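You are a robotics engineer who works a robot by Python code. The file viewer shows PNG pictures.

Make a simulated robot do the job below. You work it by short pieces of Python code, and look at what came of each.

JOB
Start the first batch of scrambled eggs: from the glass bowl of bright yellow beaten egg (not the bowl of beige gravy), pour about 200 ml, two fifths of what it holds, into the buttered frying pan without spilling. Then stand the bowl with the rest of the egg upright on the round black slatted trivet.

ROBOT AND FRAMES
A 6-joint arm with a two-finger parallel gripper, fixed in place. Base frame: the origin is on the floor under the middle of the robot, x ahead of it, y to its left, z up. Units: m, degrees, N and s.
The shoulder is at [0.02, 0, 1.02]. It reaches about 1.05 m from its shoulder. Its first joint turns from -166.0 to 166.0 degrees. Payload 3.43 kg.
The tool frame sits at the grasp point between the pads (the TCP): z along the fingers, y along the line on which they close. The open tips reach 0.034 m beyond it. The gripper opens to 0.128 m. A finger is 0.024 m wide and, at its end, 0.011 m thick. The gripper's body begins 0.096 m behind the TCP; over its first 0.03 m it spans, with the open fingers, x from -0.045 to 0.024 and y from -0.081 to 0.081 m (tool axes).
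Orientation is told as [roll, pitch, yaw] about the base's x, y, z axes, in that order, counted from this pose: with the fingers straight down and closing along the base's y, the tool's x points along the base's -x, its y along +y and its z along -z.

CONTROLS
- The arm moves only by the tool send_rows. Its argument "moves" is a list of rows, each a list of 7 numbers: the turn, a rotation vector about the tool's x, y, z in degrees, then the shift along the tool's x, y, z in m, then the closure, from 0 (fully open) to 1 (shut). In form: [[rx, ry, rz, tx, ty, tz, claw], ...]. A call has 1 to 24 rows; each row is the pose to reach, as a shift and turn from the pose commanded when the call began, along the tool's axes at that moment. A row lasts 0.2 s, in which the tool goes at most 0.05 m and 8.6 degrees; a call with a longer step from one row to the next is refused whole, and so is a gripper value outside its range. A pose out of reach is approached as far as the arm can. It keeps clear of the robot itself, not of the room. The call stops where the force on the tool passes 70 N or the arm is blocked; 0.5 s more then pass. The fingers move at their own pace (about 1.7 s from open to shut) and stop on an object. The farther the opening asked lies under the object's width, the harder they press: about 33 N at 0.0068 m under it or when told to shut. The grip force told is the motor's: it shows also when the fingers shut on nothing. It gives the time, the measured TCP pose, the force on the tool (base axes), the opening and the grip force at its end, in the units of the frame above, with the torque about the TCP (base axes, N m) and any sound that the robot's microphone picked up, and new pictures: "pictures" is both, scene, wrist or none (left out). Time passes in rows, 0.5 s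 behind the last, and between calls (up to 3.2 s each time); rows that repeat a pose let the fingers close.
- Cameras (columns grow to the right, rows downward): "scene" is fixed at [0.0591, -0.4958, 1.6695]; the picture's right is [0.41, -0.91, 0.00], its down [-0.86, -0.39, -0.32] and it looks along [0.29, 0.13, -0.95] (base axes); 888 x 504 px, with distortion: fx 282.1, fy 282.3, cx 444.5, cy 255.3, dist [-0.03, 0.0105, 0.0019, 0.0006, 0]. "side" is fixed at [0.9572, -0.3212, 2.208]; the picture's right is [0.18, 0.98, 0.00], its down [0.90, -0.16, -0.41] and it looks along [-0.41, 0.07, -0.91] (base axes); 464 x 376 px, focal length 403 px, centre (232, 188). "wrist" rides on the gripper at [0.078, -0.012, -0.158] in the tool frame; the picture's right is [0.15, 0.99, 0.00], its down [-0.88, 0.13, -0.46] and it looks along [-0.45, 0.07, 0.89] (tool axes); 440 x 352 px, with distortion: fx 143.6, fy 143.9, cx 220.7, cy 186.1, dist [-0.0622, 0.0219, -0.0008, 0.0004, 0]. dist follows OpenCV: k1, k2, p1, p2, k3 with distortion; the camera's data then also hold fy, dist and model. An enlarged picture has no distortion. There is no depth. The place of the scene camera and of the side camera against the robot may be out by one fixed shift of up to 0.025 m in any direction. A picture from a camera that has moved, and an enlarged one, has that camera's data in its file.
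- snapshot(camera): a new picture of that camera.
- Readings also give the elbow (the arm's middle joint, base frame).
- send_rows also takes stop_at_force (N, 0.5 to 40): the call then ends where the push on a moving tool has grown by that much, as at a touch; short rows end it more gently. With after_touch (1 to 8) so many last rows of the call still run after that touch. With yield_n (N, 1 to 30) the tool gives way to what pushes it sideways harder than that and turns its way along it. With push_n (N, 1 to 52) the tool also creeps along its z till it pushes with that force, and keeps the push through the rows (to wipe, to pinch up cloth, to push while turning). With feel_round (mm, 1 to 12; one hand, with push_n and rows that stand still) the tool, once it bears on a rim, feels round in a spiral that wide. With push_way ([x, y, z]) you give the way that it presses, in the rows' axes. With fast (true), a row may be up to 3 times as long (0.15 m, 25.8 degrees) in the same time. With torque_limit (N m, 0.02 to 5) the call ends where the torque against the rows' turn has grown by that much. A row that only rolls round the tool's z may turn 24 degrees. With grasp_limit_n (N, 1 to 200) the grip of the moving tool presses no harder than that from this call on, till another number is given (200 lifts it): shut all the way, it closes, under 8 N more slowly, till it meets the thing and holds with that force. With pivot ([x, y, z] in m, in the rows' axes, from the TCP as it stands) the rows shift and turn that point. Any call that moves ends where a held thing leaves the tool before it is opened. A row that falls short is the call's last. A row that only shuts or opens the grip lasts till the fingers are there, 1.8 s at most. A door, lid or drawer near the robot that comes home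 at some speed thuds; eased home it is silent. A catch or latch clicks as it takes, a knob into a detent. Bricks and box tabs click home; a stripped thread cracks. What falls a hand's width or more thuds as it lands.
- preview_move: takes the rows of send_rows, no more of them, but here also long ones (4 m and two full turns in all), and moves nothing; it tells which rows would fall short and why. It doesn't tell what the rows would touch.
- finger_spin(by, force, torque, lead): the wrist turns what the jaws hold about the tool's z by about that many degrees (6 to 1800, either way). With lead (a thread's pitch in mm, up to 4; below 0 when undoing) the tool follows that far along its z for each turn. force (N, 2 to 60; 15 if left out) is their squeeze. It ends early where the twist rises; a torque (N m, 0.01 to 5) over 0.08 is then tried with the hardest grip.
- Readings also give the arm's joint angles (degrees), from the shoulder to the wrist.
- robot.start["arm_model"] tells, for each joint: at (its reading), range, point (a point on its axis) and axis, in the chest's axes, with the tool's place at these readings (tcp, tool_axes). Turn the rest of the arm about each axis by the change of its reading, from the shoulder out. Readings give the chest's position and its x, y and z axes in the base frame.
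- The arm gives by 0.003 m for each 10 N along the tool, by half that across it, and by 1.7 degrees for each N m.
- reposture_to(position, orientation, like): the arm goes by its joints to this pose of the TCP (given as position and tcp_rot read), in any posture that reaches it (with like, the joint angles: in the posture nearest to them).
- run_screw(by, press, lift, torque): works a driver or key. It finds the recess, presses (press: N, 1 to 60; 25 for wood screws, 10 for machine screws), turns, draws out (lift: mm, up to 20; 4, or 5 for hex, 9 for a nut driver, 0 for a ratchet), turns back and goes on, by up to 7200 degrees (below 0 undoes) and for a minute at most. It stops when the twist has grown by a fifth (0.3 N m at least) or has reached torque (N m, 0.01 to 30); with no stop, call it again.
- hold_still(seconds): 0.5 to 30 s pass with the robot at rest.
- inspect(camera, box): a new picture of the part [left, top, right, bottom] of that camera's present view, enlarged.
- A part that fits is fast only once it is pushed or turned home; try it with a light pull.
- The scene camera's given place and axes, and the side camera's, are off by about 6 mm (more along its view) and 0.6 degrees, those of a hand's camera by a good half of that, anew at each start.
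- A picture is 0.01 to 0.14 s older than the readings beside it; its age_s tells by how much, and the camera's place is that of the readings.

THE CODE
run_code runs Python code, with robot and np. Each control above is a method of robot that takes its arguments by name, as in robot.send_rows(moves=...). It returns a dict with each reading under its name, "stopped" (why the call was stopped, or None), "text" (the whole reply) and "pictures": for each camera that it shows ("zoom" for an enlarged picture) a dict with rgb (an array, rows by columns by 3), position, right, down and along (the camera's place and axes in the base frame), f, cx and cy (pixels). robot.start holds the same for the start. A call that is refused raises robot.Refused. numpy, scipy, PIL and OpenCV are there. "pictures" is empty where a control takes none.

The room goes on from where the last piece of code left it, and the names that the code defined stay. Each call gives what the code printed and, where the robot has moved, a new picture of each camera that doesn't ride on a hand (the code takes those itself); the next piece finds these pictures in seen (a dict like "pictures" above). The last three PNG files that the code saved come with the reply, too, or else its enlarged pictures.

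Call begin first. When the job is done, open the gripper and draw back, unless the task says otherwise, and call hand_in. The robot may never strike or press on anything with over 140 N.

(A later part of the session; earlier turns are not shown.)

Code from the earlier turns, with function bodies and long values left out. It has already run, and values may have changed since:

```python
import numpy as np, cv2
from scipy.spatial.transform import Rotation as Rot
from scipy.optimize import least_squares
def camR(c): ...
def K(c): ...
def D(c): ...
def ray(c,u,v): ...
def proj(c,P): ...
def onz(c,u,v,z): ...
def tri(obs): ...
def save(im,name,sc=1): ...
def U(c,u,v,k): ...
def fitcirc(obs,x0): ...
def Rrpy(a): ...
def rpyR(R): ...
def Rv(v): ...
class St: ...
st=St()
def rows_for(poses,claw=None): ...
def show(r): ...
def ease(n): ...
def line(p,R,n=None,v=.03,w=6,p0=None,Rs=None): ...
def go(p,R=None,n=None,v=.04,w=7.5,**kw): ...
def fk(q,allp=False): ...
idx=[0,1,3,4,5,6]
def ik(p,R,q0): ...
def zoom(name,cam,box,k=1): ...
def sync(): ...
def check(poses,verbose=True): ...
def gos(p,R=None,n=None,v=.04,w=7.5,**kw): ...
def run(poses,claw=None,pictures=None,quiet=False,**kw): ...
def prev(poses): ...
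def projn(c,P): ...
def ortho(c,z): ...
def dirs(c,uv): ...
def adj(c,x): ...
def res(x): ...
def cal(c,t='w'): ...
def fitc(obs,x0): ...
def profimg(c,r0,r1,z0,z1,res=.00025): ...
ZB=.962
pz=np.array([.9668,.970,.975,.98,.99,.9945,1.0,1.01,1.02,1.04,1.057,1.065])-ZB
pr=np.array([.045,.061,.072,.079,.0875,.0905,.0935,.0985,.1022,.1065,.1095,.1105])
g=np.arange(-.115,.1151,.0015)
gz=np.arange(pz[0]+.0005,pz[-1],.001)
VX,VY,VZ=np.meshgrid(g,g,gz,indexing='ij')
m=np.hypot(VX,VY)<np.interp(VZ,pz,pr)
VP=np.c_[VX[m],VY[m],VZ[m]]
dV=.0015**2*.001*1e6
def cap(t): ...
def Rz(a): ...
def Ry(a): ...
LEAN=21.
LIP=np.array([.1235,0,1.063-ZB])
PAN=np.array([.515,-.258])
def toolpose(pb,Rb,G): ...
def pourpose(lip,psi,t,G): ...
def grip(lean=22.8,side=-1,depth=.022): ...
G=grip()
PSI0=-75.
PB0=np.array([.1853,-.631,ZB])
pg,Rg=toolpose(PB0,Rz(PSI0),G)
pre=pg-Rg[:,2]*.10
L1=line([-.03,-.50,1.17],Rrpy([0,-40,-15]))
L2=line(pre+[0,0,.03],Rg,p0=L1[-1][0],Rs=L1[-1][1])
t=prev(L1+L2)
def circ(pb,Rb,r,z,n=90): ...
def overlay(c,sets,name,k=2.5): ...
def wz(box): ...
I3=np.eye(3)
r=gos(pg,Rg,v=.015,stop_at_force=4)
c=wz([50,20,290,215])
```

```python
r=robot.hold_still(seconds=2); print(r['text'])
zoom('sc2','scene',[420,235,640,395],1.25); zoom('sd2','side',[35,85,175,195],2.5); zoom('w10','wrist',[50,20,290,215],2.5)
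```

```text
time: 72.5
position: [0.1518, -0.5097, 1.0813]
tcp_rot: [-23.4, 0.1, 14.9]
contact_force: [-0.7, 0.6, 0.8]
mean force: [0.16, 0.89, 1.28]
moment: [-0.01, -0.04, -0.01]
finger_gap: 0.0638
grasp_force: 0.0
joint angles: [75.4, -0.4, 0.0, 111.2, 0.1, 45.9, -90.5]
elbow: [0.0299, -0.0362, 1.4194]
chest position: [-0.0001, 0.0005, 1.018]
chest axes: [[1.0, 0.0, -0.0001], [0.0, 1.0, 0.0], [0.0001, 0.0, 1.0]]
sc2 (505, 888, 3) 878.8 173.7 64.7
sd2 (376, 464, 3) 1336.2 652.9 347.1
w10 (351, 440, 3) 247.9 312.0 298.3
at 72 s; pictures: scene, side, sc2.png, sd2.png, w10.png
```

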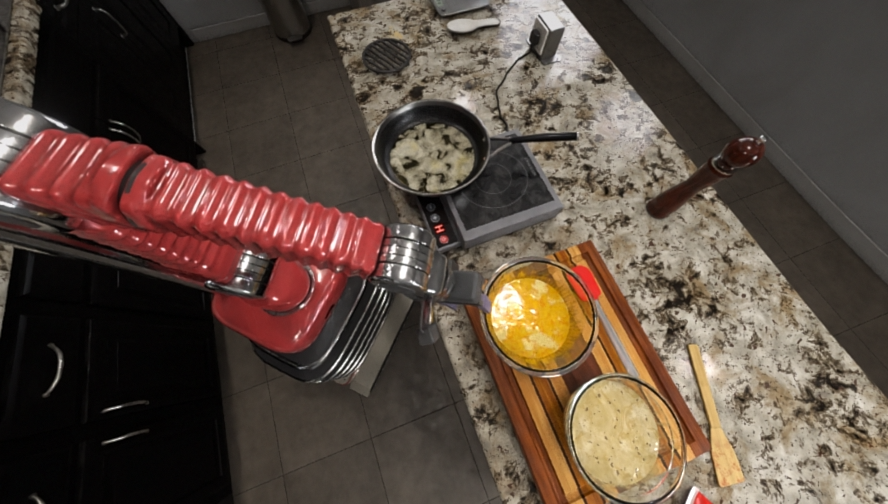

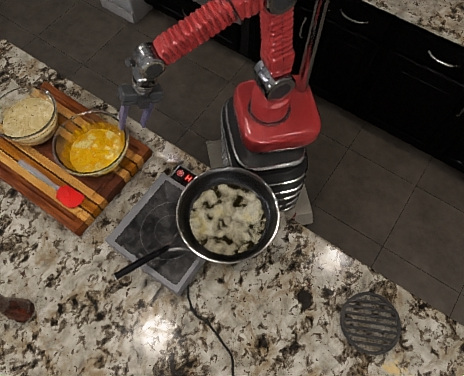

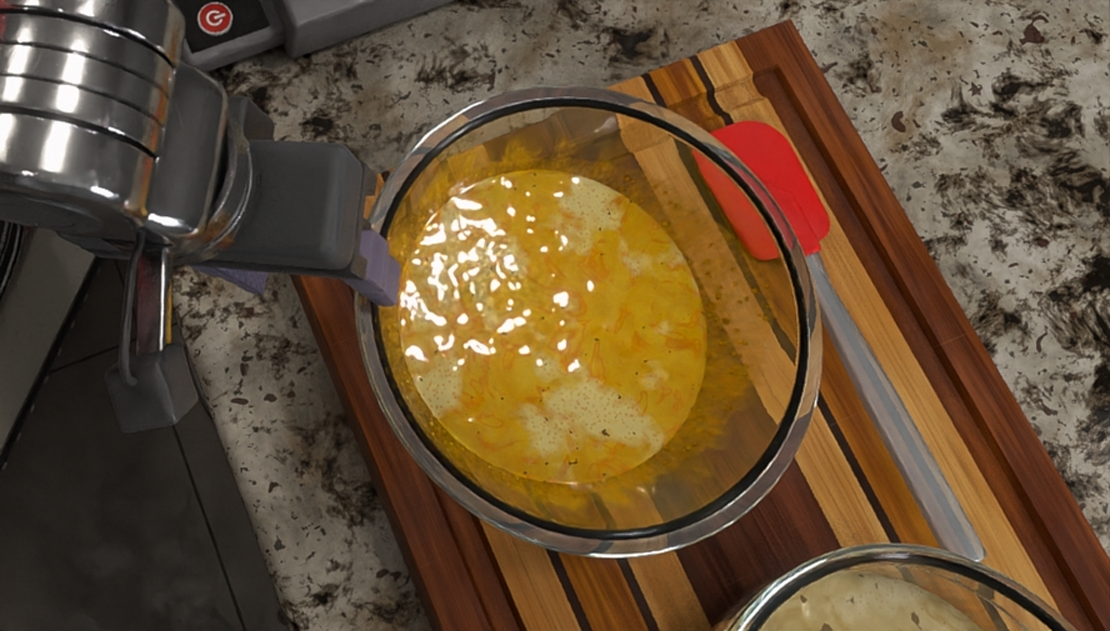

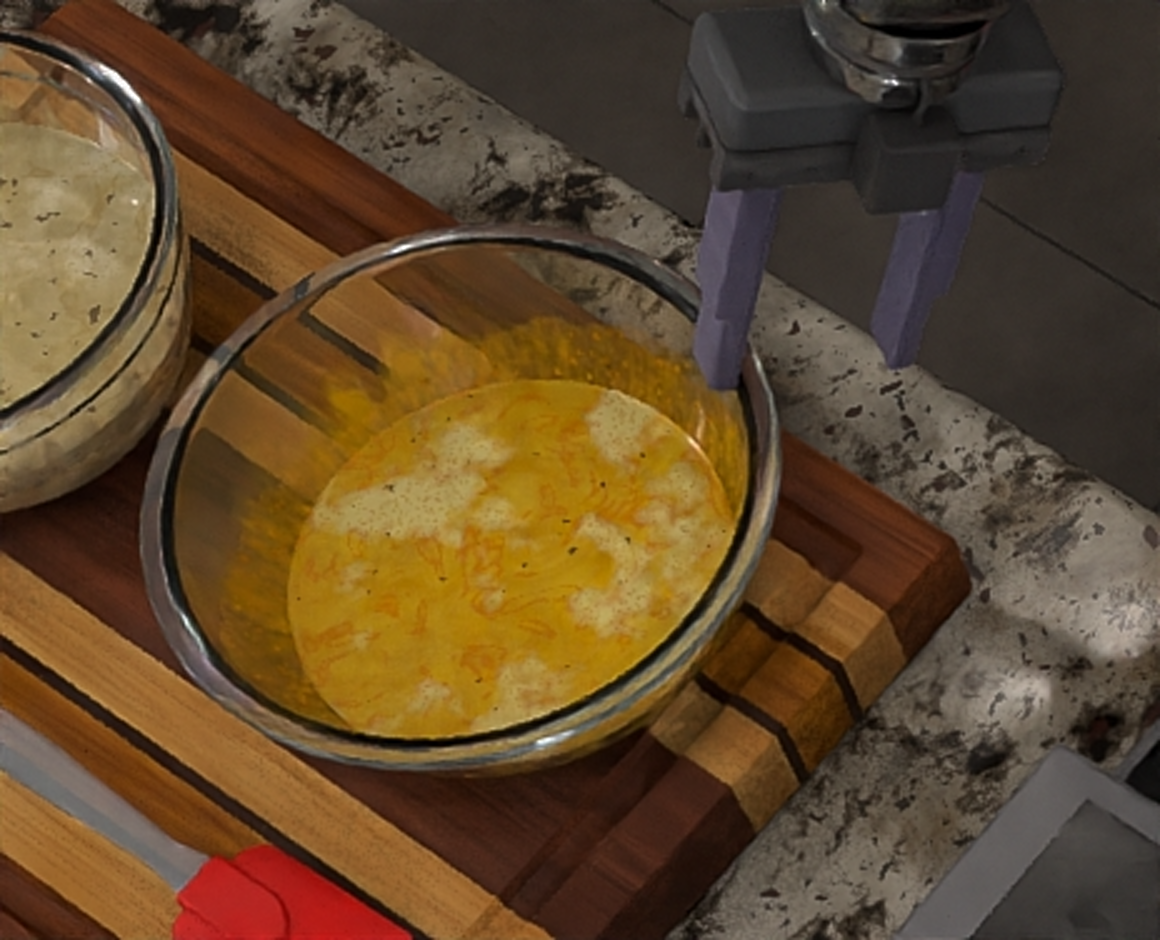

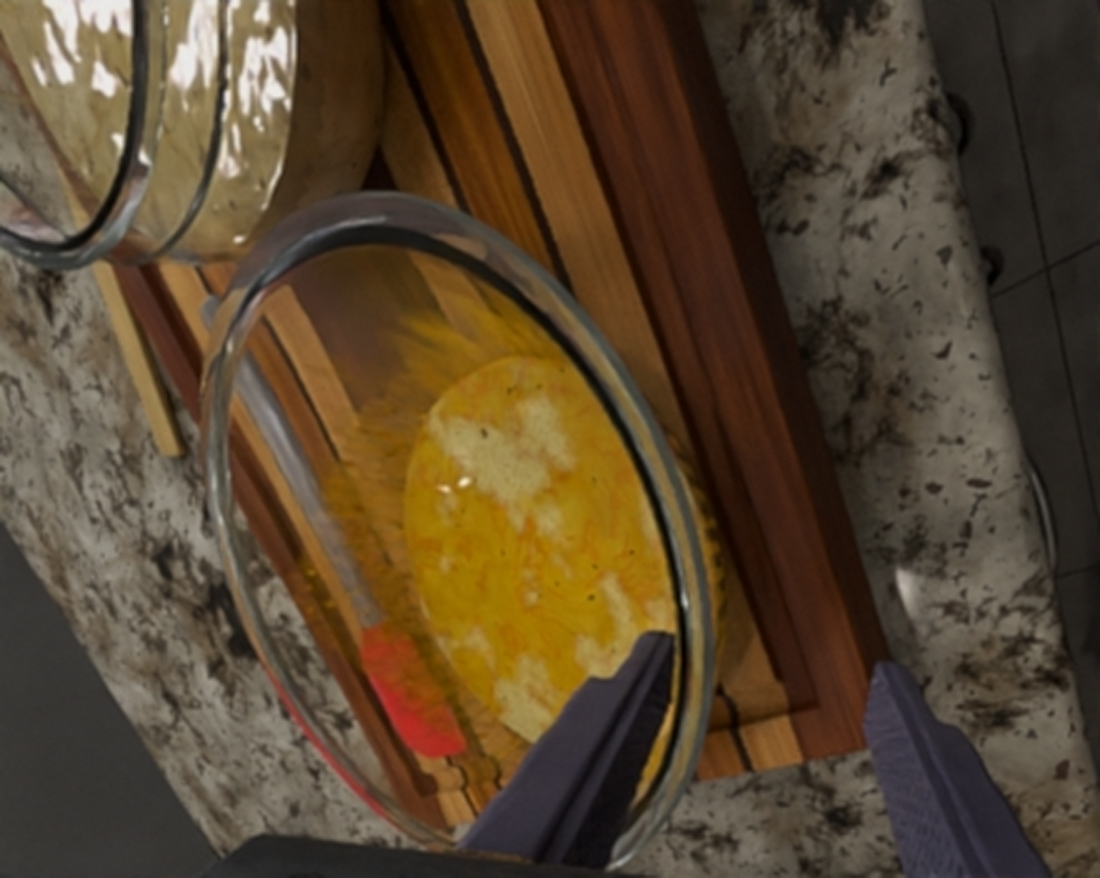

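```python
st.R=Rrpy([-23.2,0.1,14.9])
r=gos(st.p-st.R[:,2]*.04,Rg,v=.015)
r=robot.hold_still(seconds=3); print(r['mean force'])
cw=wz([70,45,270,215]); save(cw['rgb'],'a.png',2.5)
cs=cal(zoom('sc3','scene',[420,235,640,395],1.25),'sc'); cd=cal(zoom('sd3','side',[35,85,175,195],2.5),'sd')
```

```text
{'time': 73.9, 'position': [0.1481, -0.4954, 1.119], 'tcp_rot': [-22.9, 0.3, 15.1], 'contact_force': [0.7, -0.4, -0.6], 'moment': [0.02, -0.02, 0.01], 'finger_gap': 0.0639, 'grasp_force': 0.0, 'joint angles': [75.5, -3.3, 0.0, 108.8, 0.0, 51.7, -90.5], 'stopped': None}
[-0.19, 0.06, 0.03]
sc3 (505, 888, 3) 878.8 173.7 64.7
sd3 (376, 464, 3) 1336.2 652.9 347.1
at 77 s; pictures: scene, side, a.png, sc3.png, sd3.png
```

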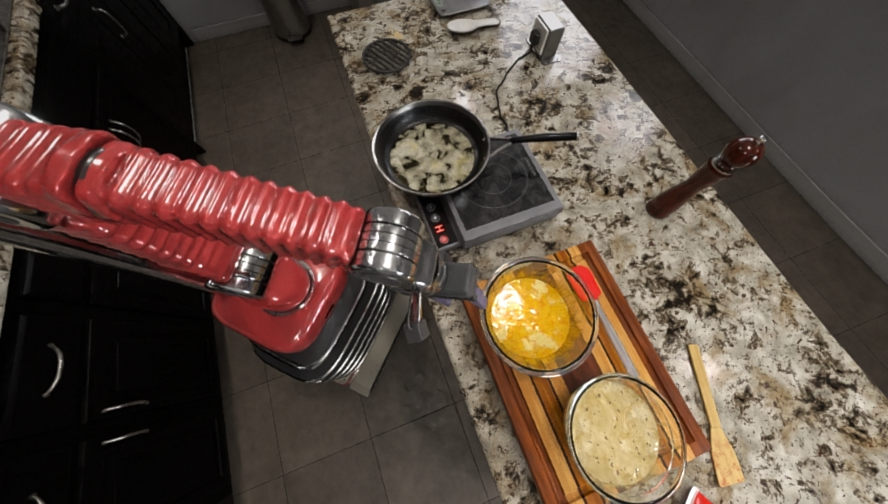

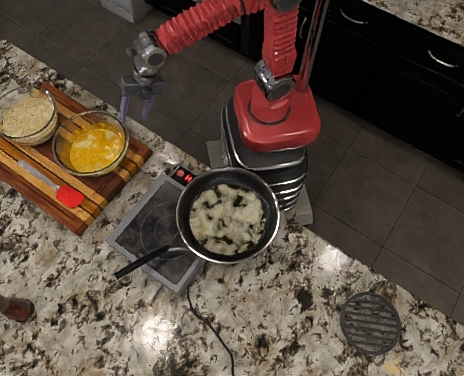

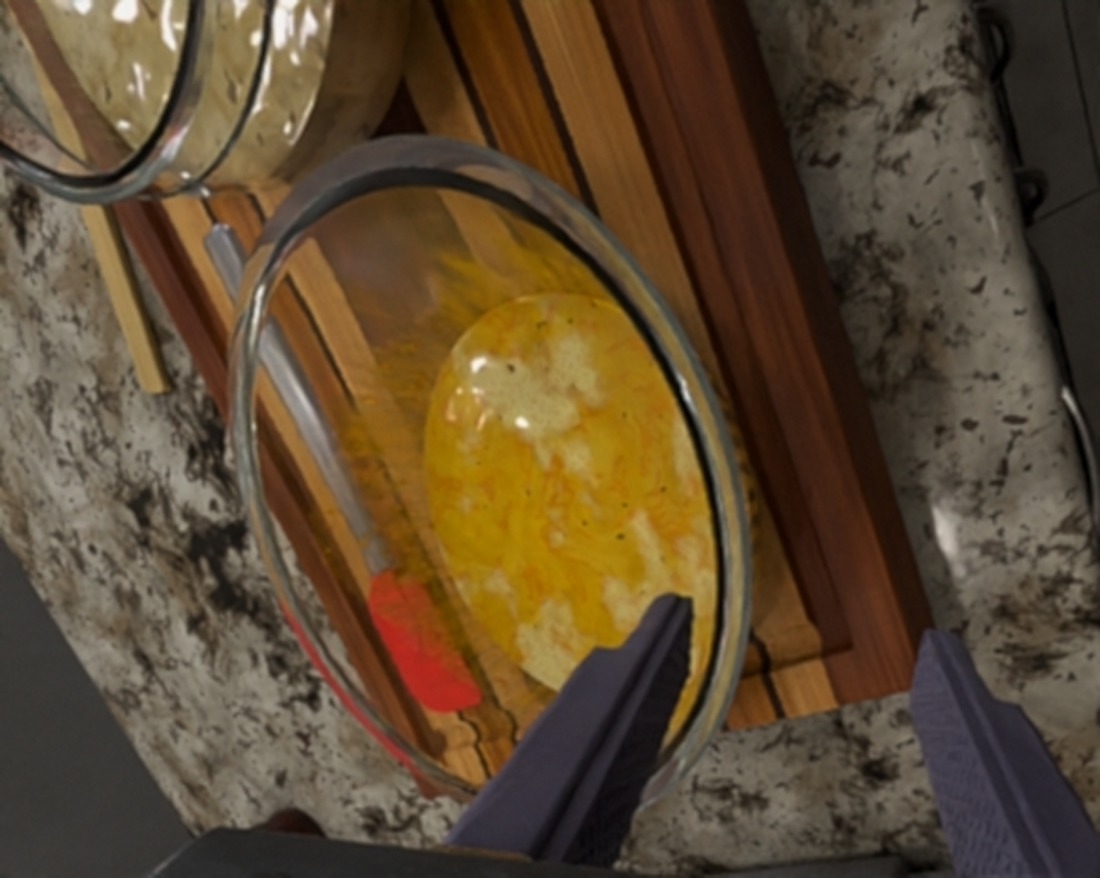

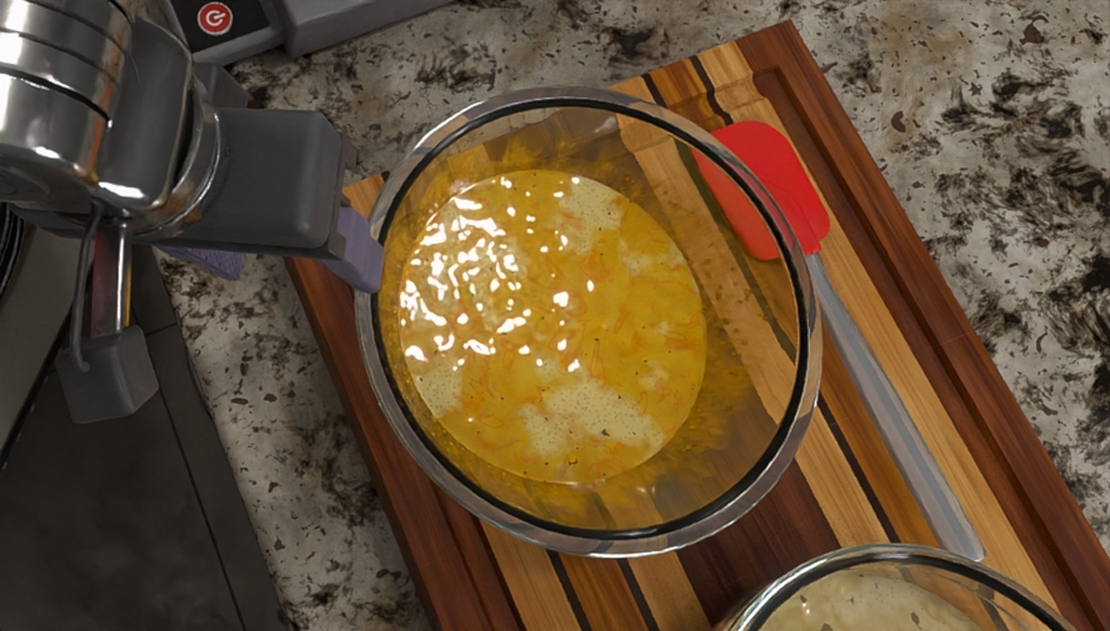

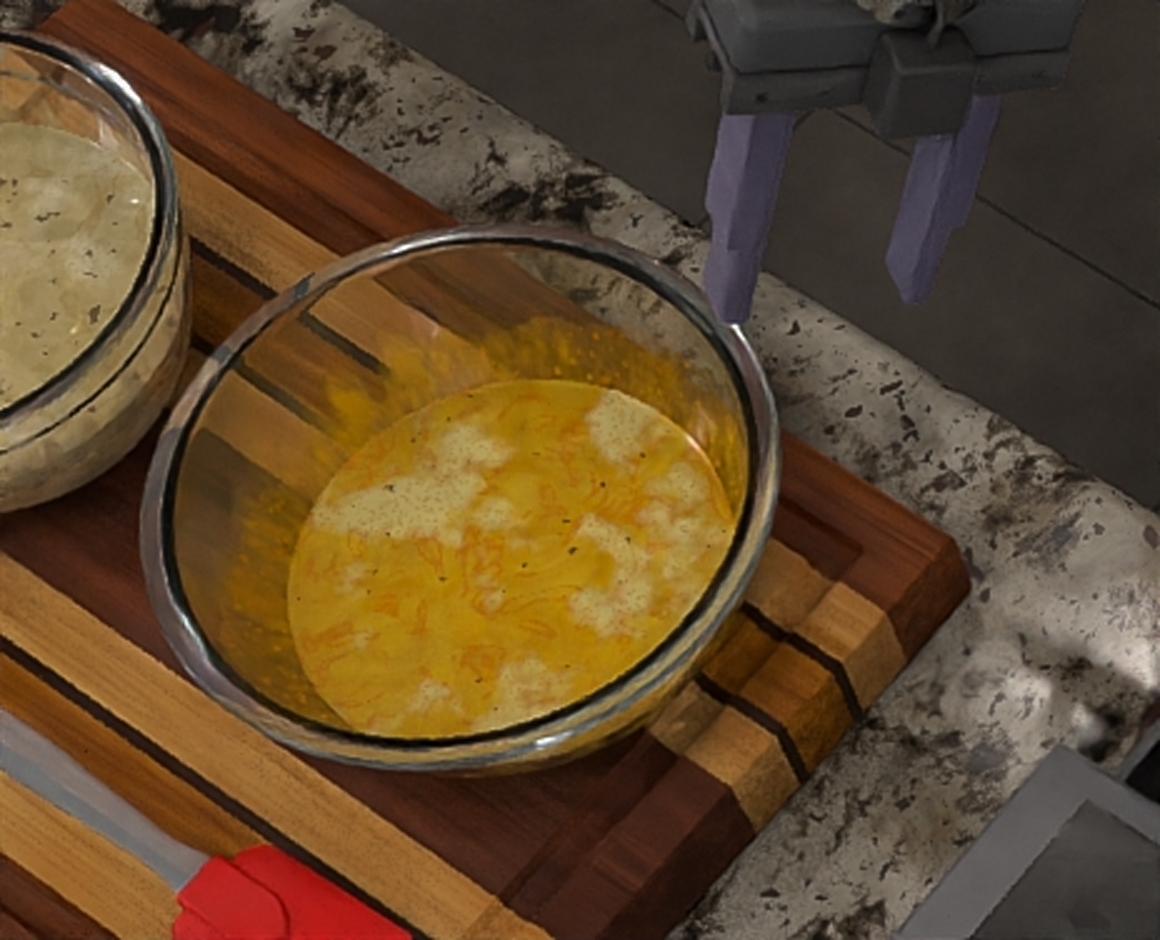

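```python
rim=[U(cw,*p,2.5) for p in [(228,410),(410,134),(751,570),(290,205),(600,217),(705,390),(310,655),(400,760),(700,755)]]
rim2=[U(cs,*p,1.25) for p in [(356,310),(560,86),(823,350),(615,557),(430,125),(755,165),(765,485),(425,480)]]
rim3=[U(cd,*p,2.5) for p in [(140,540),(500,224),(780,450),(440,773),(240,335),(690,270),(690,675),(215,700)]]
print(fitc(rim+rim2+rim3,[.2,-.65,1.06,.12]))
for o in (rim,rim2,rim3):
    P=np.array([onz(*a,1.0615)[:2] for a in o]); x=least_squares(lambda x:np.hypot(*(P-x[:2]).T)-x[2],[.2,-.65,.12]); print(x.x,np.abs(x.fun).max())
egg=[U(cw,*p,2.5) for p in [(425,470),(555,292),(460,340),(455,585),(540,680)]]+[U(cs,*p,1.25) for p in [(400,310),(545,169),(707,325),(570,484)]]+[U(cd,*p,2.5) for p in [(288,600),(535,379),(730,505),(340,720)]]
print(fitc(egg,[.2,-.65,1.0,.09]))
```

```text
(array([ 0.2001, -0.6566,  1.0595,  0.1257]), np.float64(0.0034336237025639656))
[ 0.2002 -0.655   0.1246] 0.002292413252422798
[ 0.1988 -0.6569  0.1255] 0.0028783506372065393
[ 0.202  -0.6548  0.1255] 0.0031283584308549606
(array([ 0.1997, -0.6577,  0.9938,  0.0915]), np.float64(0.001912442958571773))
at 77 s; pictures: none, as the robot has not moved
```

```python
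PB0=np.array([.2002,-.6555,ZB]); PSI0=-74.7
pg,Rg=toolpose(PB0,Rz(PSI0),G); print(pg,rpyR(Rg))
gos(pg-Rg[:,2]*.085,Rg,v=.015,claw=.35)
r=gos(pg-Rg[:,2]*.04,Rg,v=.012,stop_at_force=3)
c=wz([50,20,290,215])
overlay(c,[(circ(PB0,I3,.1245,.099),(0,255,255)),(circ(PB0,I3,.0905,.0325),(255,0,0))],'o2.png')
```

```text
[ 0.1717 -0.5514  1.0407] [-22.8   0.   15.3]
{'time': 78.0, 'position': [0.1641, -0.5207, 1.1182], 'tcp_rot': [-22.4, -0.2, 15.5], 'contact_force': [0.1, -0.5, 1.1], 'moment': [-0.04, 0.02, 0.0], 'finger_gap': 0.0827, 'grasp_force': 0.1, 'joint angles': [74.7, 0.8, 0.0, 104.2, 0.4, 52.5, -90.3], 'stopped': None}
{'time': 80.5, 'position': [0.1672, -0.5385, 1.0759], 'tcp_rot': [-22.6, -0.1, 15.4], 'contact_force': [0.7, -0.4, 0.0], 'moment': [-0.01, 0.02, 0.02], 'finger_gap': 0.0827, 'grasp_force': 0.0, 'joint angles': [74.8, 4.4, 0.0, 106.3, 0.5, 46.7, -90.5], 'stopped': None}
at 80 s; pictures: scene, side, o2.png
```

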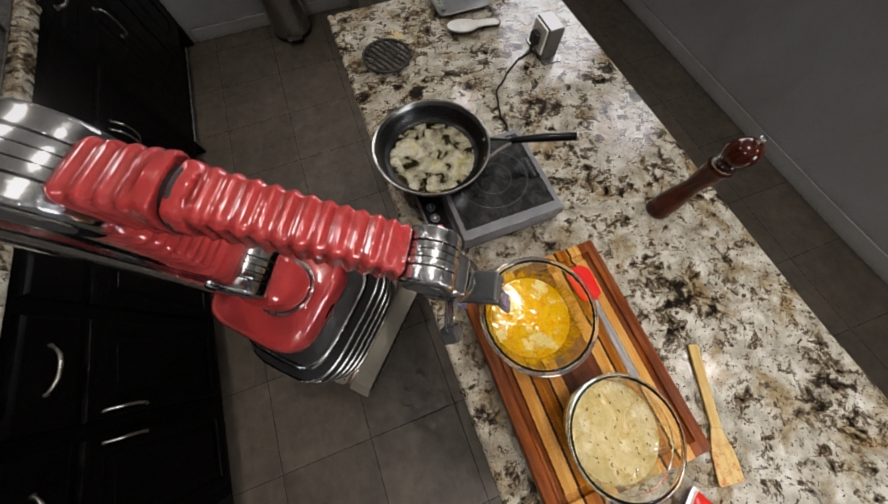

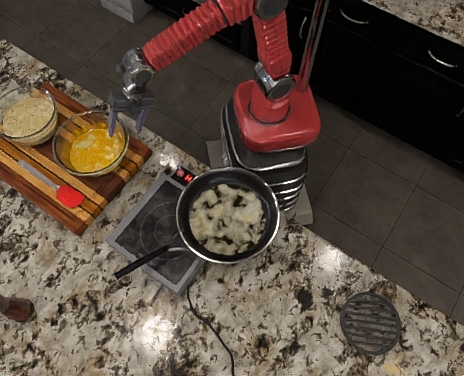

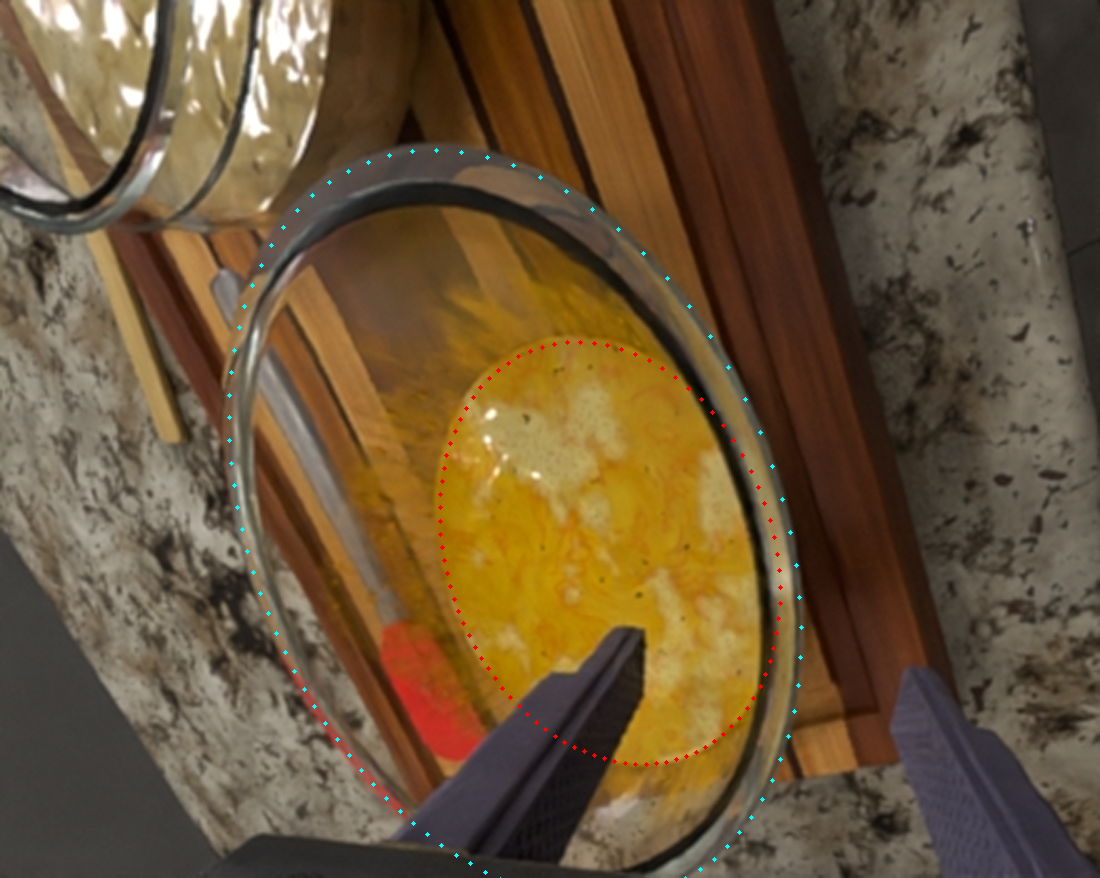

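```python
st.p=np.array(st.last['position'])
r=gos(pg,Rg,v=.012,stop_at_force=3)
if not r.get('bad'):
    r=robot.hold_still(seconds=3); print('empty',r['mean force']); F_EMPTY=np.array(r['mean force'])
    r=run([(pg,Rg)]*4,claw=.78)
    r=run([(pg,Rg)]*10,claw=1,grasp_limit_n=6); print(r.get('mean force'))
    c=wz([50,20,290,215]); C_pre=c
    overlay(c,[(circ(PB0,I3,.1245,.099),(0,255,255)),(circ(PB0,I3,.0905,.0325),(255,0,0))],'o2.png')
    zoom('sd4','side',[35,85,175,195],2.5)
```

```text
{'time': 82.6, 'position': [0.1721, -0.5505, 1.0408], 'tcp_rot': [-22.6, -0.2, 15.4], 'contact_force': [-0.1, 0.6, 0.5], 'moment': [0.0, 0.0, -0.01], 'finger_gap': 0.0827, 'grasp_force': 0.0, 'joint angles': [74.7, 7.8, 0.0, 107.5, 0.5, 42.2, -90.5], 'stopped': None}
empty [-0.08, 0.02, -0.02]
{'time': 87.4, 'position': [0.1723, -0.5506, 1.0411], 'tcp_rot': [-22.6, -0.1, 15.4], 'contact_force': [-0.1, 0.7, 0.4], 'moment': [0.02, -0.01, 0.03], 'finger_gap': 0.0277, 'grasp_force': 0.0, 'joint angles': [74.7, 7.8, 0.0, 107.4, 0.5, 42.2, -90.5], 'stopped': None}
{'time': 91.6, 'position': [0.1734, -0.5507, 1.0426], 'tcp_rot': [-22.5, -0.3, 15.4], 'contact_force': [1.6, -3.7, 1.7], 'moment': [0.07, -0.06, -0.17], 'finger_gap': 0.0141, 'grasp_force': 6.9, 'joint angles': [74.6, 7.9, 0.0, 107.2, 0.4, 42.4, -90.1], 'stopped': None}
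[0.57, -1.84, 0.56]
sd4 (376, 464, 3) 1336.2 652.9 347.1
at 92 s; pictures: scene, side, o2.png, sd4.png
```

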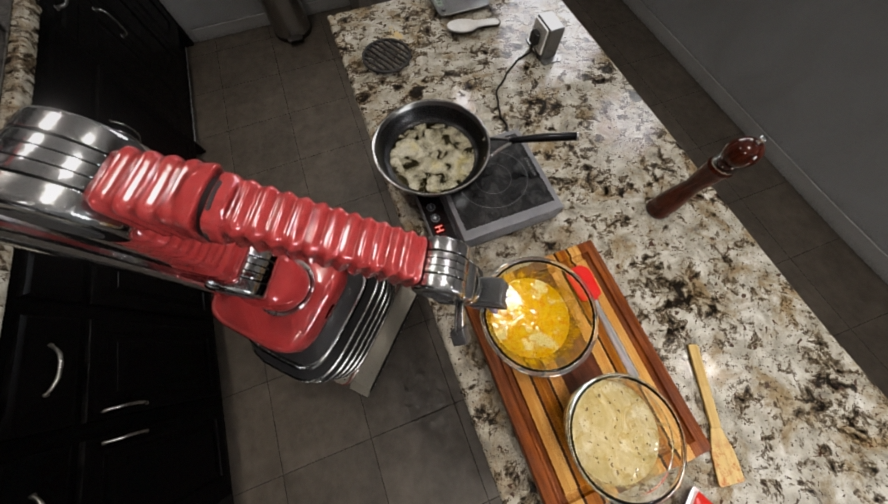

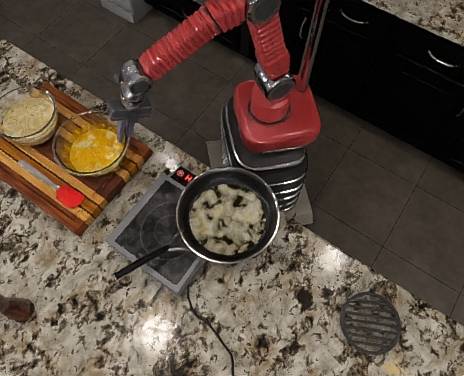

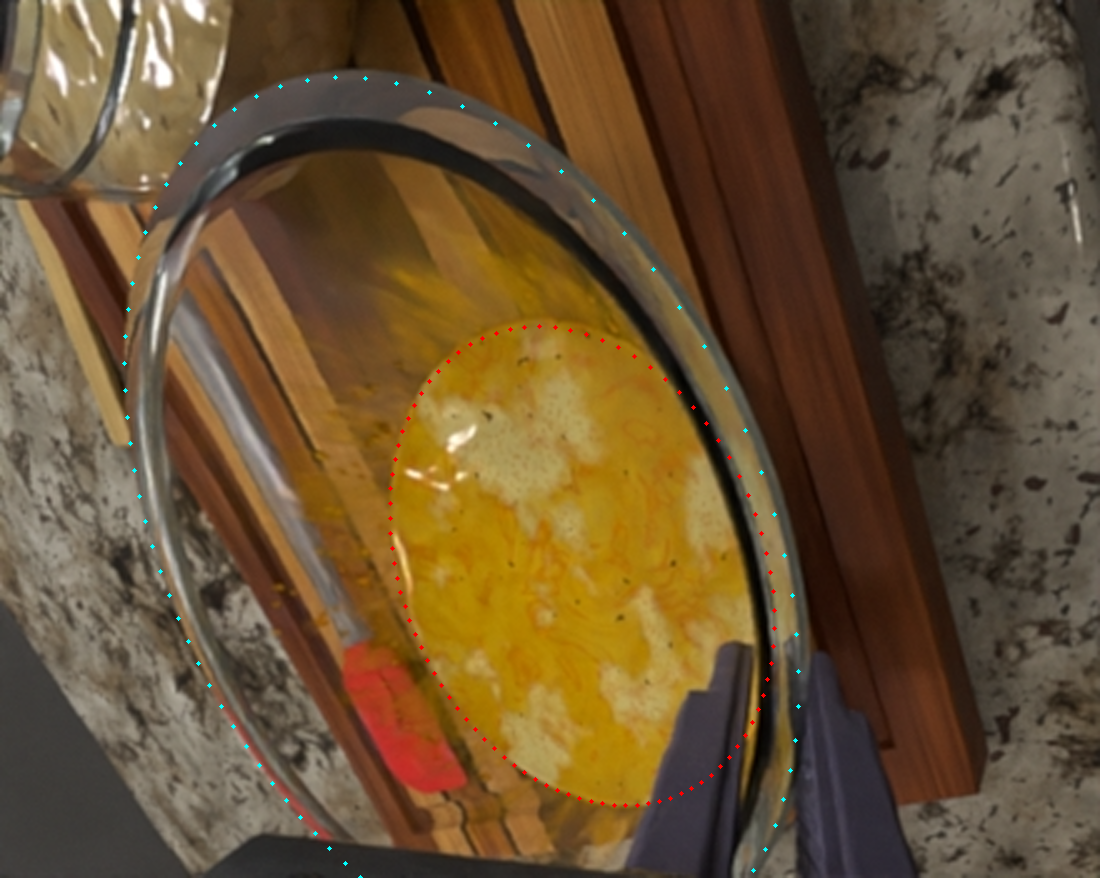

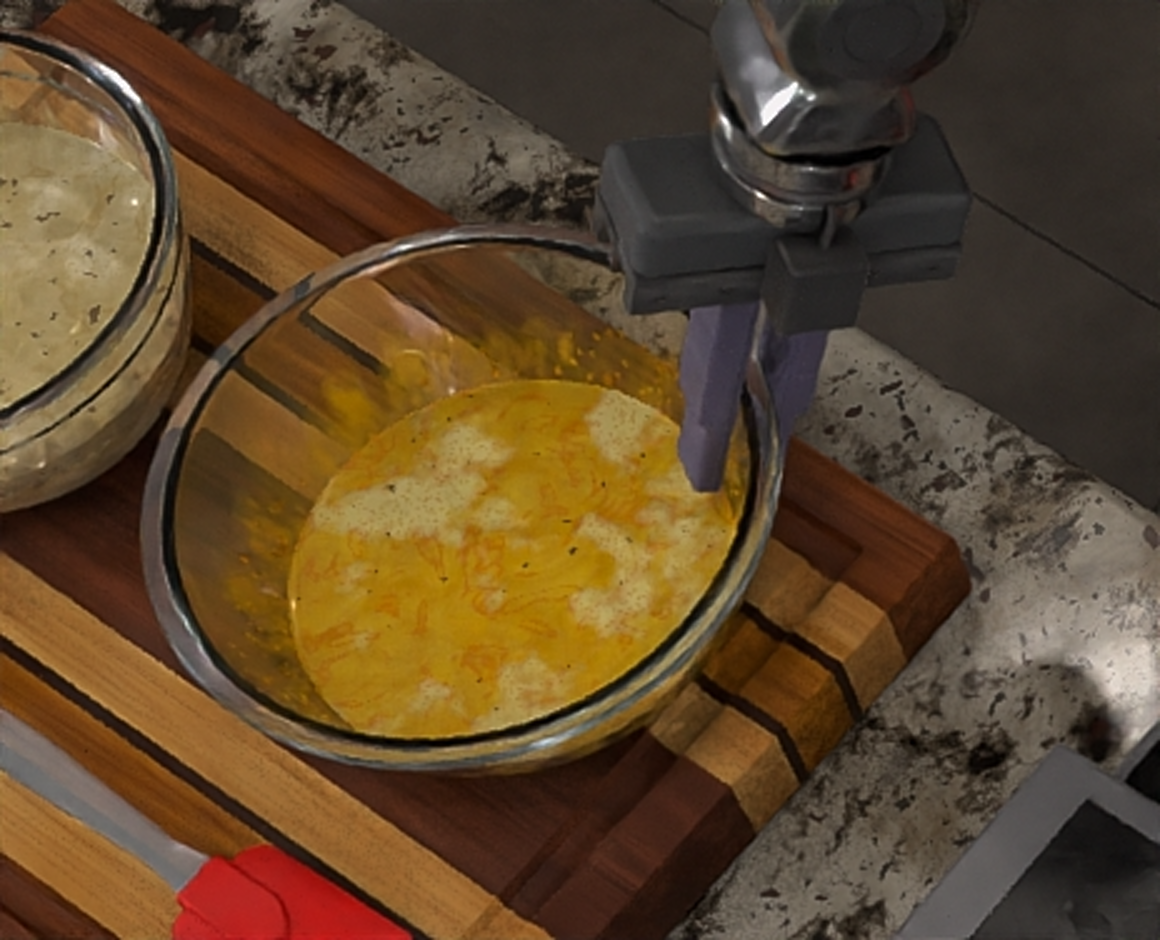

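```python
r=run([(pg,Rg)]*5,claw=1,grasp_limit_n=16)
r=run([(pg,Rg)]*5,claw=1,grasp_limit_n=200)
r=gos(pg+[0,0,.008],Rg,n=6)
r=gos(pg+[0,0,.016],Rg,n=6)
c=wz([50,20,290,215])
def meas(r=None):
    r=r or st.last; return np.array(r['position']),Rrpy(r['tcp_rot'])
def bowlpose(p,R,Gx):
    Rb=R@Gx[1].T; return p-Rb@Gx[0],Rb
pb,Rb=bowlpose(*meas(),G); print(pb,Rot.from_matrix(Rb).as_euler('xyz',degrees=True))
overlay(c,[(circ(pb,Rb,.1245,.099),(0,255,255)),(circ(pb,Rb,.0905,.0325),(255,0,0))],'o2.png')
```

```text
{'time': 92.7, 'position': [0.1723, -0.552, 1.0422], 'tcp_rot': [-22.6, -0.4, 14.9], 'contact_force': [-0.5, -3.6, 1.1], 'moment': [0.08, -0.11, -0.32], 'finger_gap': 0.0134, 'grasp_force': 15.8, 'joint angles': [74.6, 7.9, 0.0, 107.3, 0.2, 42.3, -89.5], 'stopped': None}
{'time': 93.8, 'position': [0.1724, -0.5518, 1.0422], 'tcp_rot': [-22.6, -0.3, 14.7], 'contact_force': [-1.6, -4.2, 0.9], 'moment': [0.12, -0.23, -0.38], 'finger_gap': 0.0133, 'grasp_force': 33.2, 'joint angles': [74.6, 7.8, 0.0, 107.3, 0.0, 42.2, -89.2], 'stopped': None}
{'time': 95.3, 'position': [0.1721, -0.5487, 1.046], 'tcp_rot': [-22.0, 0.0, 15.0], 'contact_force': [-0.9, -1.5, -5.8], 'moment': [0.13, 0.09, -0.23], 'finger_gap': 0.0132, 'grasp_force': 33.1, 'joint angles': [74.4, 7.7, 0.0, 106.6, -0.3, 43.6, -89.2], 'stopped': None}
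{'time': 96.8, 'position': [0.1732, -0.5494, 1.0549], 'tcp_rot': [-20.1, 0.0, 15.3], 'contact_force': [0.1, 0.8, -12.7], 'moment': [1.23, 0.36, -0.03], 'finger_gap': 0.0132, 'grasp_force': 33.5, 'joint angles': [74.5, 8.4, 0.0, 104.2, 0.0, 47.3, -89.9], 'stopped': None}
[ 0.2007 -0.6499  0.9712] [  0.    2.7 -74.7]
at 97 s; pictures: scene, side, o2.png
```

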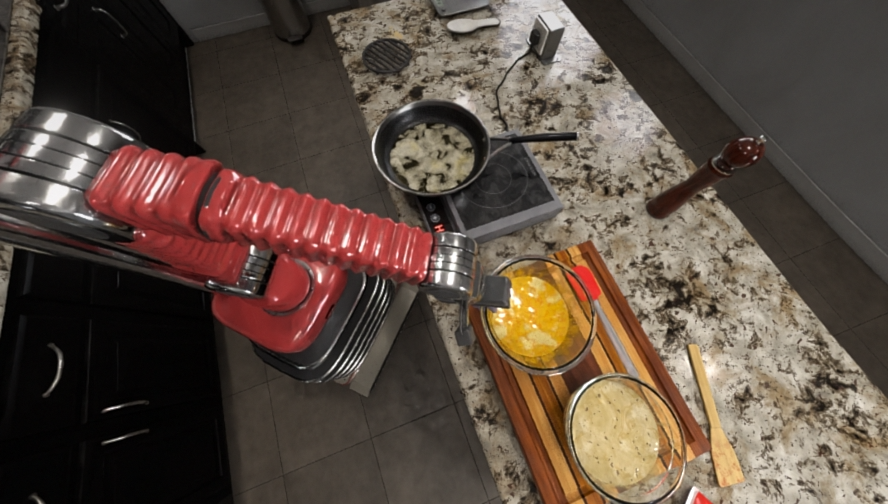

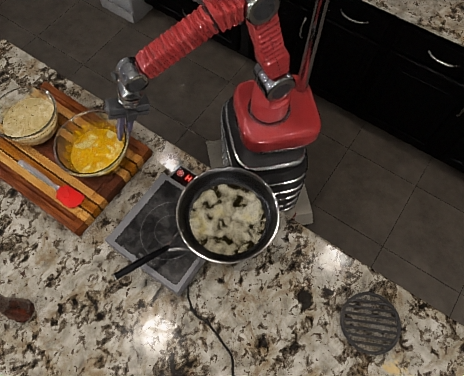

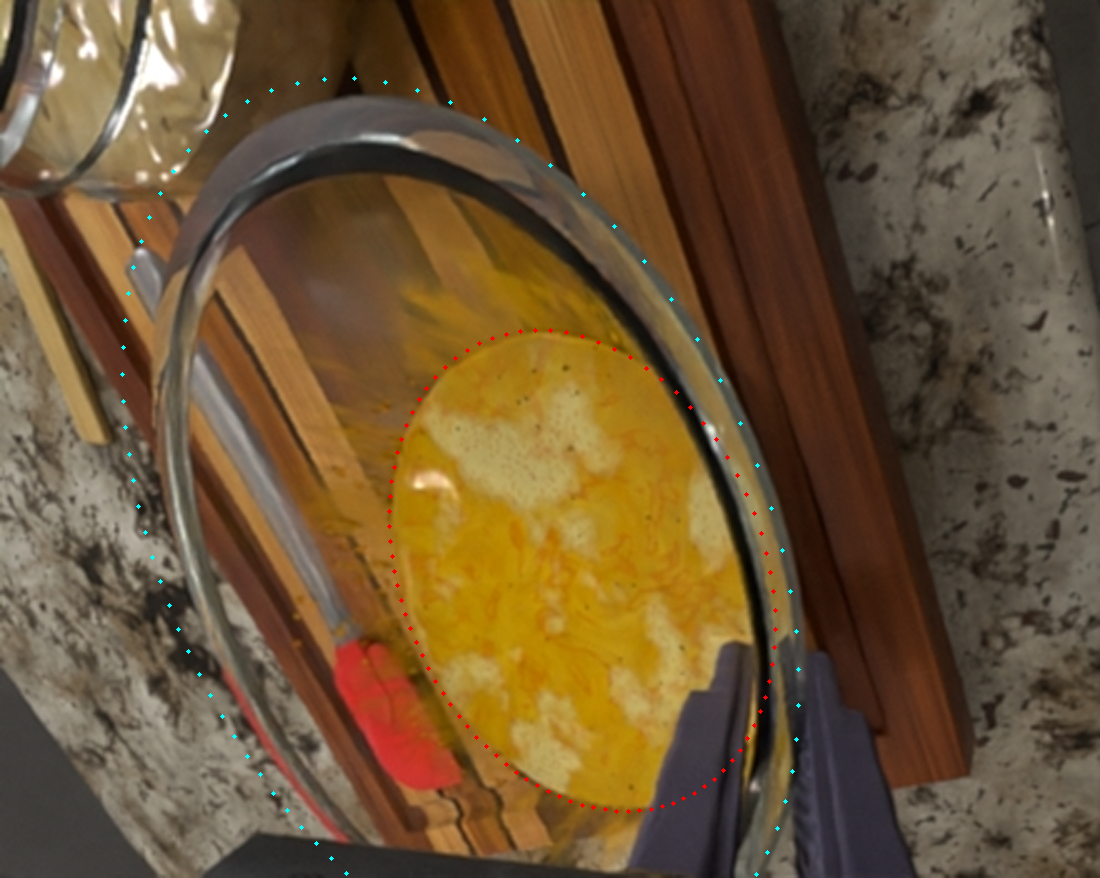

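```python
def cmd(pb,psi,t,Gx=None): return toolpose(np.array(pb,float),Rz(psi)@Ry(t),Gx or G)
Rc=Rz(PSI0)@Ry(-4)@G[1]
r=gos(pg+[0,0,.035],Rc,n=10)
c1=wz([50,20,290,215])
r=robot.hold_still(seconds=8); print(r['mean force'],r['moment'],r['finger_gap'],r['position'],r['tcp_rot']); st.last=r
c2=wz([50,20,290,215]); save(c2['rgb'],'a.png',2.5)
save(np.clip(np.abs(c1['rgb'].astype(int)-c2['rgb'])*4,0,255).astype(np.uint8),'d.png',2)
cd=cal(zoom('sd4','side',[25,80,175,200],2.5),'sd')
```

```text
{'time': 100.0, 'position': [0.1733, -0.5491, 1.076], 'tcp_rot': [-26.3, 0.2, 15.3], 'contact_force': [-0.3, 0.7, -13.5], 'moment': [1.45, 0.42, 0.01], 'finger_gap': 0.0133, 'grasp_force': 32.7, 'joint angles': [74.3, 4.5, 0.0, 107.2, -0.4, 42.0, -89.5], 'stopped': None}
[-0.01, 0.0, -13.46] [1.44, 0.4, 0.02] 0.0133 [0.1733, -0.5491, 1.076] [-26.3, 0.2, 15.4]
sd4 (376, 464, 3) 1247.1 640.3 336.5
at 108 s; pictures: scene, side, a.png, d.png, sd4.png
```

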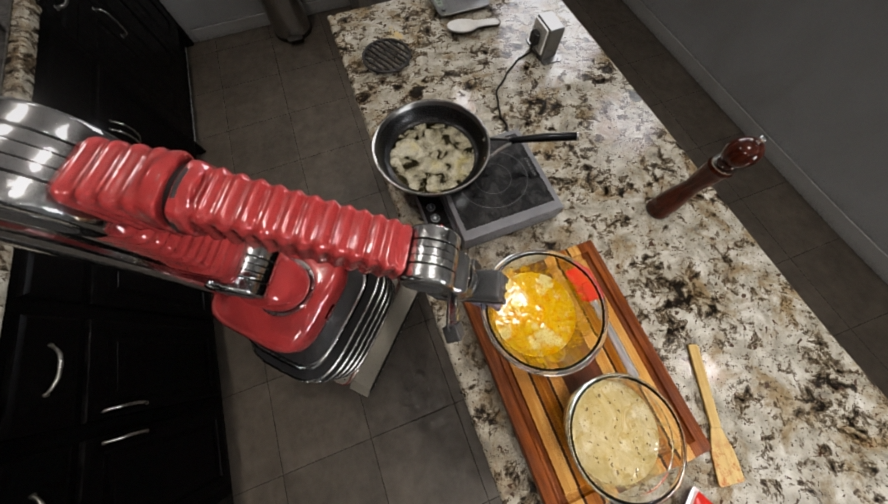

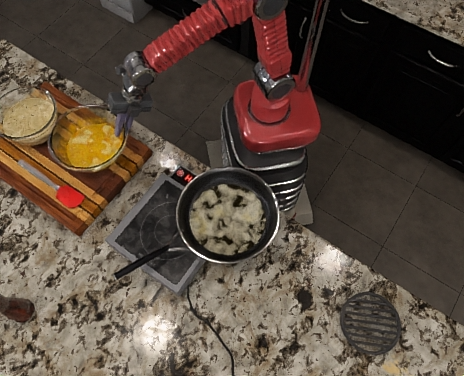

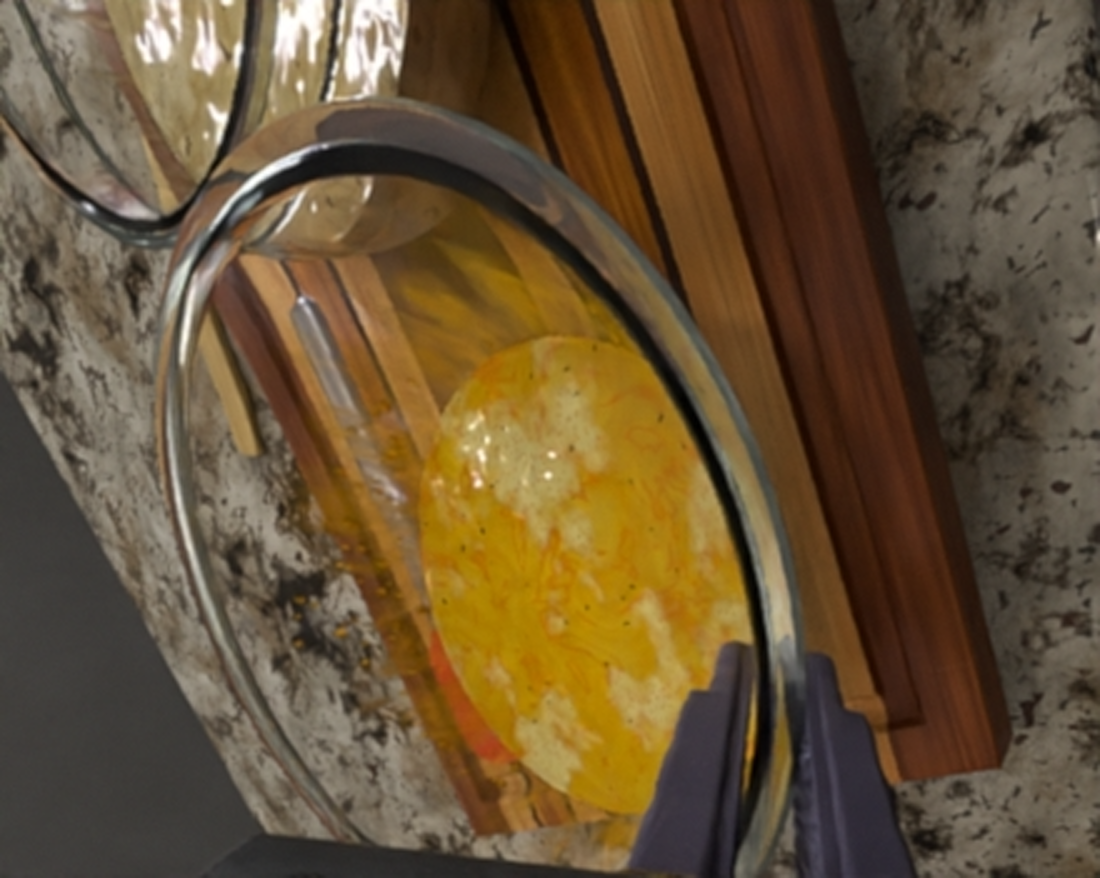

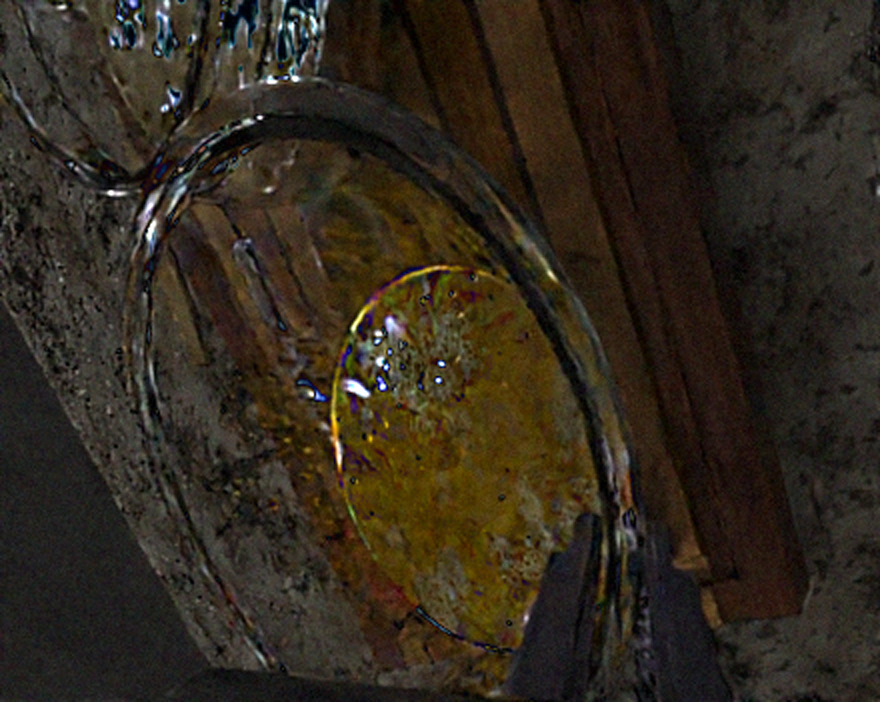

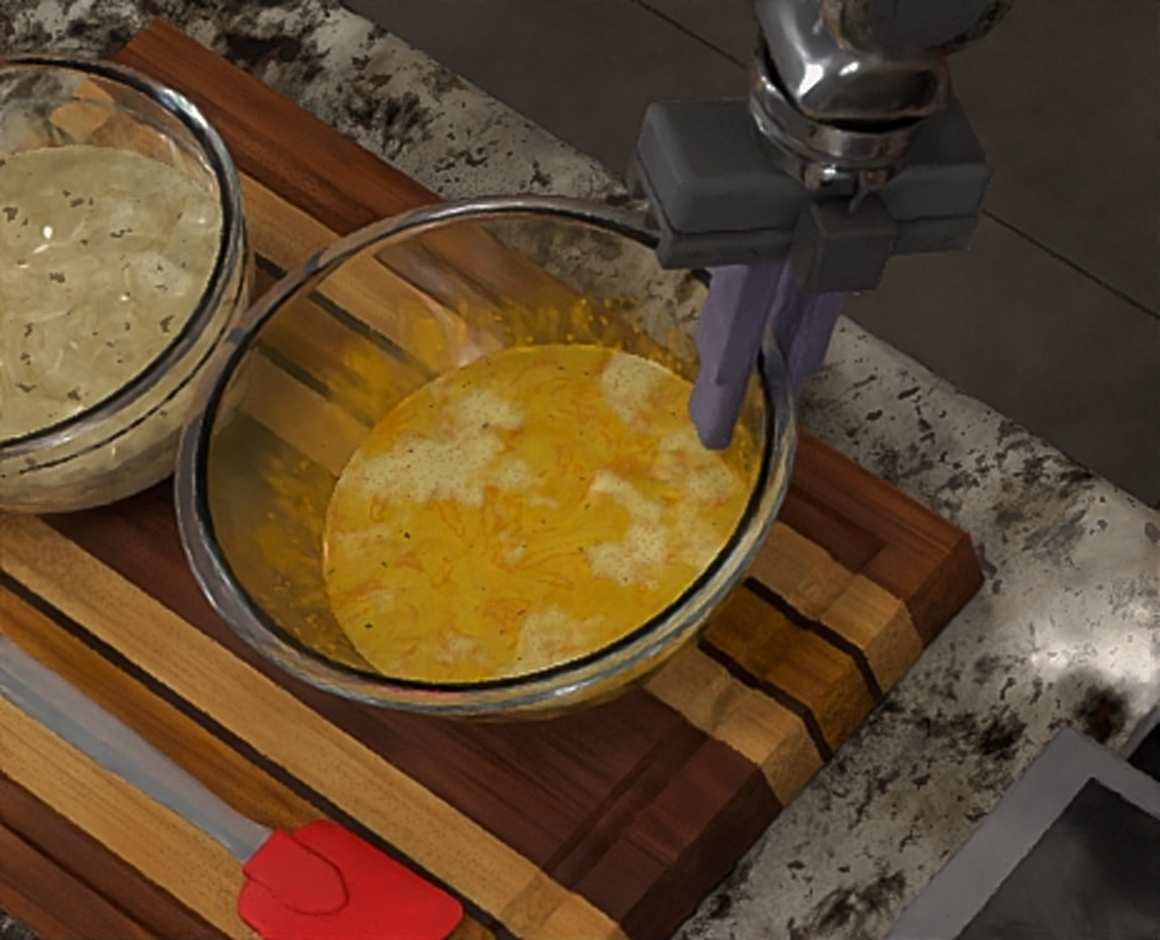

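```python
W_FULL=13.46
def fitbowl(obs,pb0,Rb0,r=.1255,z=.0985,prior=None):
    th=np.linspace(0,2*np.pi,721); Pc=np.c_[r*np.cos(th),r*np.sin(th),np.full(len(th),z)]
    rays=[ray(*o) for o in obs]
    piv=np.array([-.1165,0,.099])
    def pose(x):
        Rb=Rb0@Rot.from_rotvec([x[3],x[4],0]).as_matrix(); return pb0+Rb0@(piv+x[:3])-Rb@piv,Rb
    def res(x):
        pb,Rb=pose(x); P=pb+Pc@Rb.T; out=[]
        for o,d in rays:
            V=np.cross(P-o,d); dd=np.linalg.norm(V,axis=1); i=dd.argmin()
            t=P[(i+1)%720]-P[(i-1)%720]; n=np.cross(t,d); n/=np.linalg.norm(n); out.append((P[i]-o)@n/.001)
        return np.r_[out,x[:3]/.003]
    rr=least_squares(res,np.zeros(5),x_scale=.01); print('dx',rr.x[:3],'deg',np.degrees(rr.x[3:]),'res',np.abs(rr.fun).max()); return pose(rr.x)
pb,Rb=bowlpose(*meas(),G)
obs=[U(c2,*p,2.5) for p in [(155,400),(375,96),(220,165),(175,250),(560,172),(680,300),(765,465),(803,620),(180,570),(225,690),(300,795)]]+[U(cd,*p,2.5) for p in [(174,490),(520,195),(797,420),(480,716),(265,290),(720,615),(250,645),(380,220)]]
pb1,Rb1=fitbowl(obs,pb,Rb); print(pb1,Rot.from_matrix(Rb1).as_euler('xyz',degrees=True))
pm,Rm=meas(); G1=(Rb1.T@(pm-pb1),Rb1.T@Rm); print(G1)
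overlay(c2,[(circ(pb1,Rb1,.1255,.0985),(0,255,255)),(circ(pb1,Rb1,.091,.0325),(255,0,0))],'o2.png')
```

```text
dx [ 0.001   0.0017 -0.0044] deg [-0.3481  0.1889] res 2.059547079242488
[ 0.2042 -0.6584  0.9993] [ -0.5484  -3.3111 -74.589 ]
(array([-0.109 , -0.0016,  0.0831]), array([[ 0.    , -0.9206,  0.3906],
       [-1.    ,  0.0024,  0.0056],
       [-0.0061, -0.3905, -0.9206]]))
at 108 s; pictures: o2.png
```

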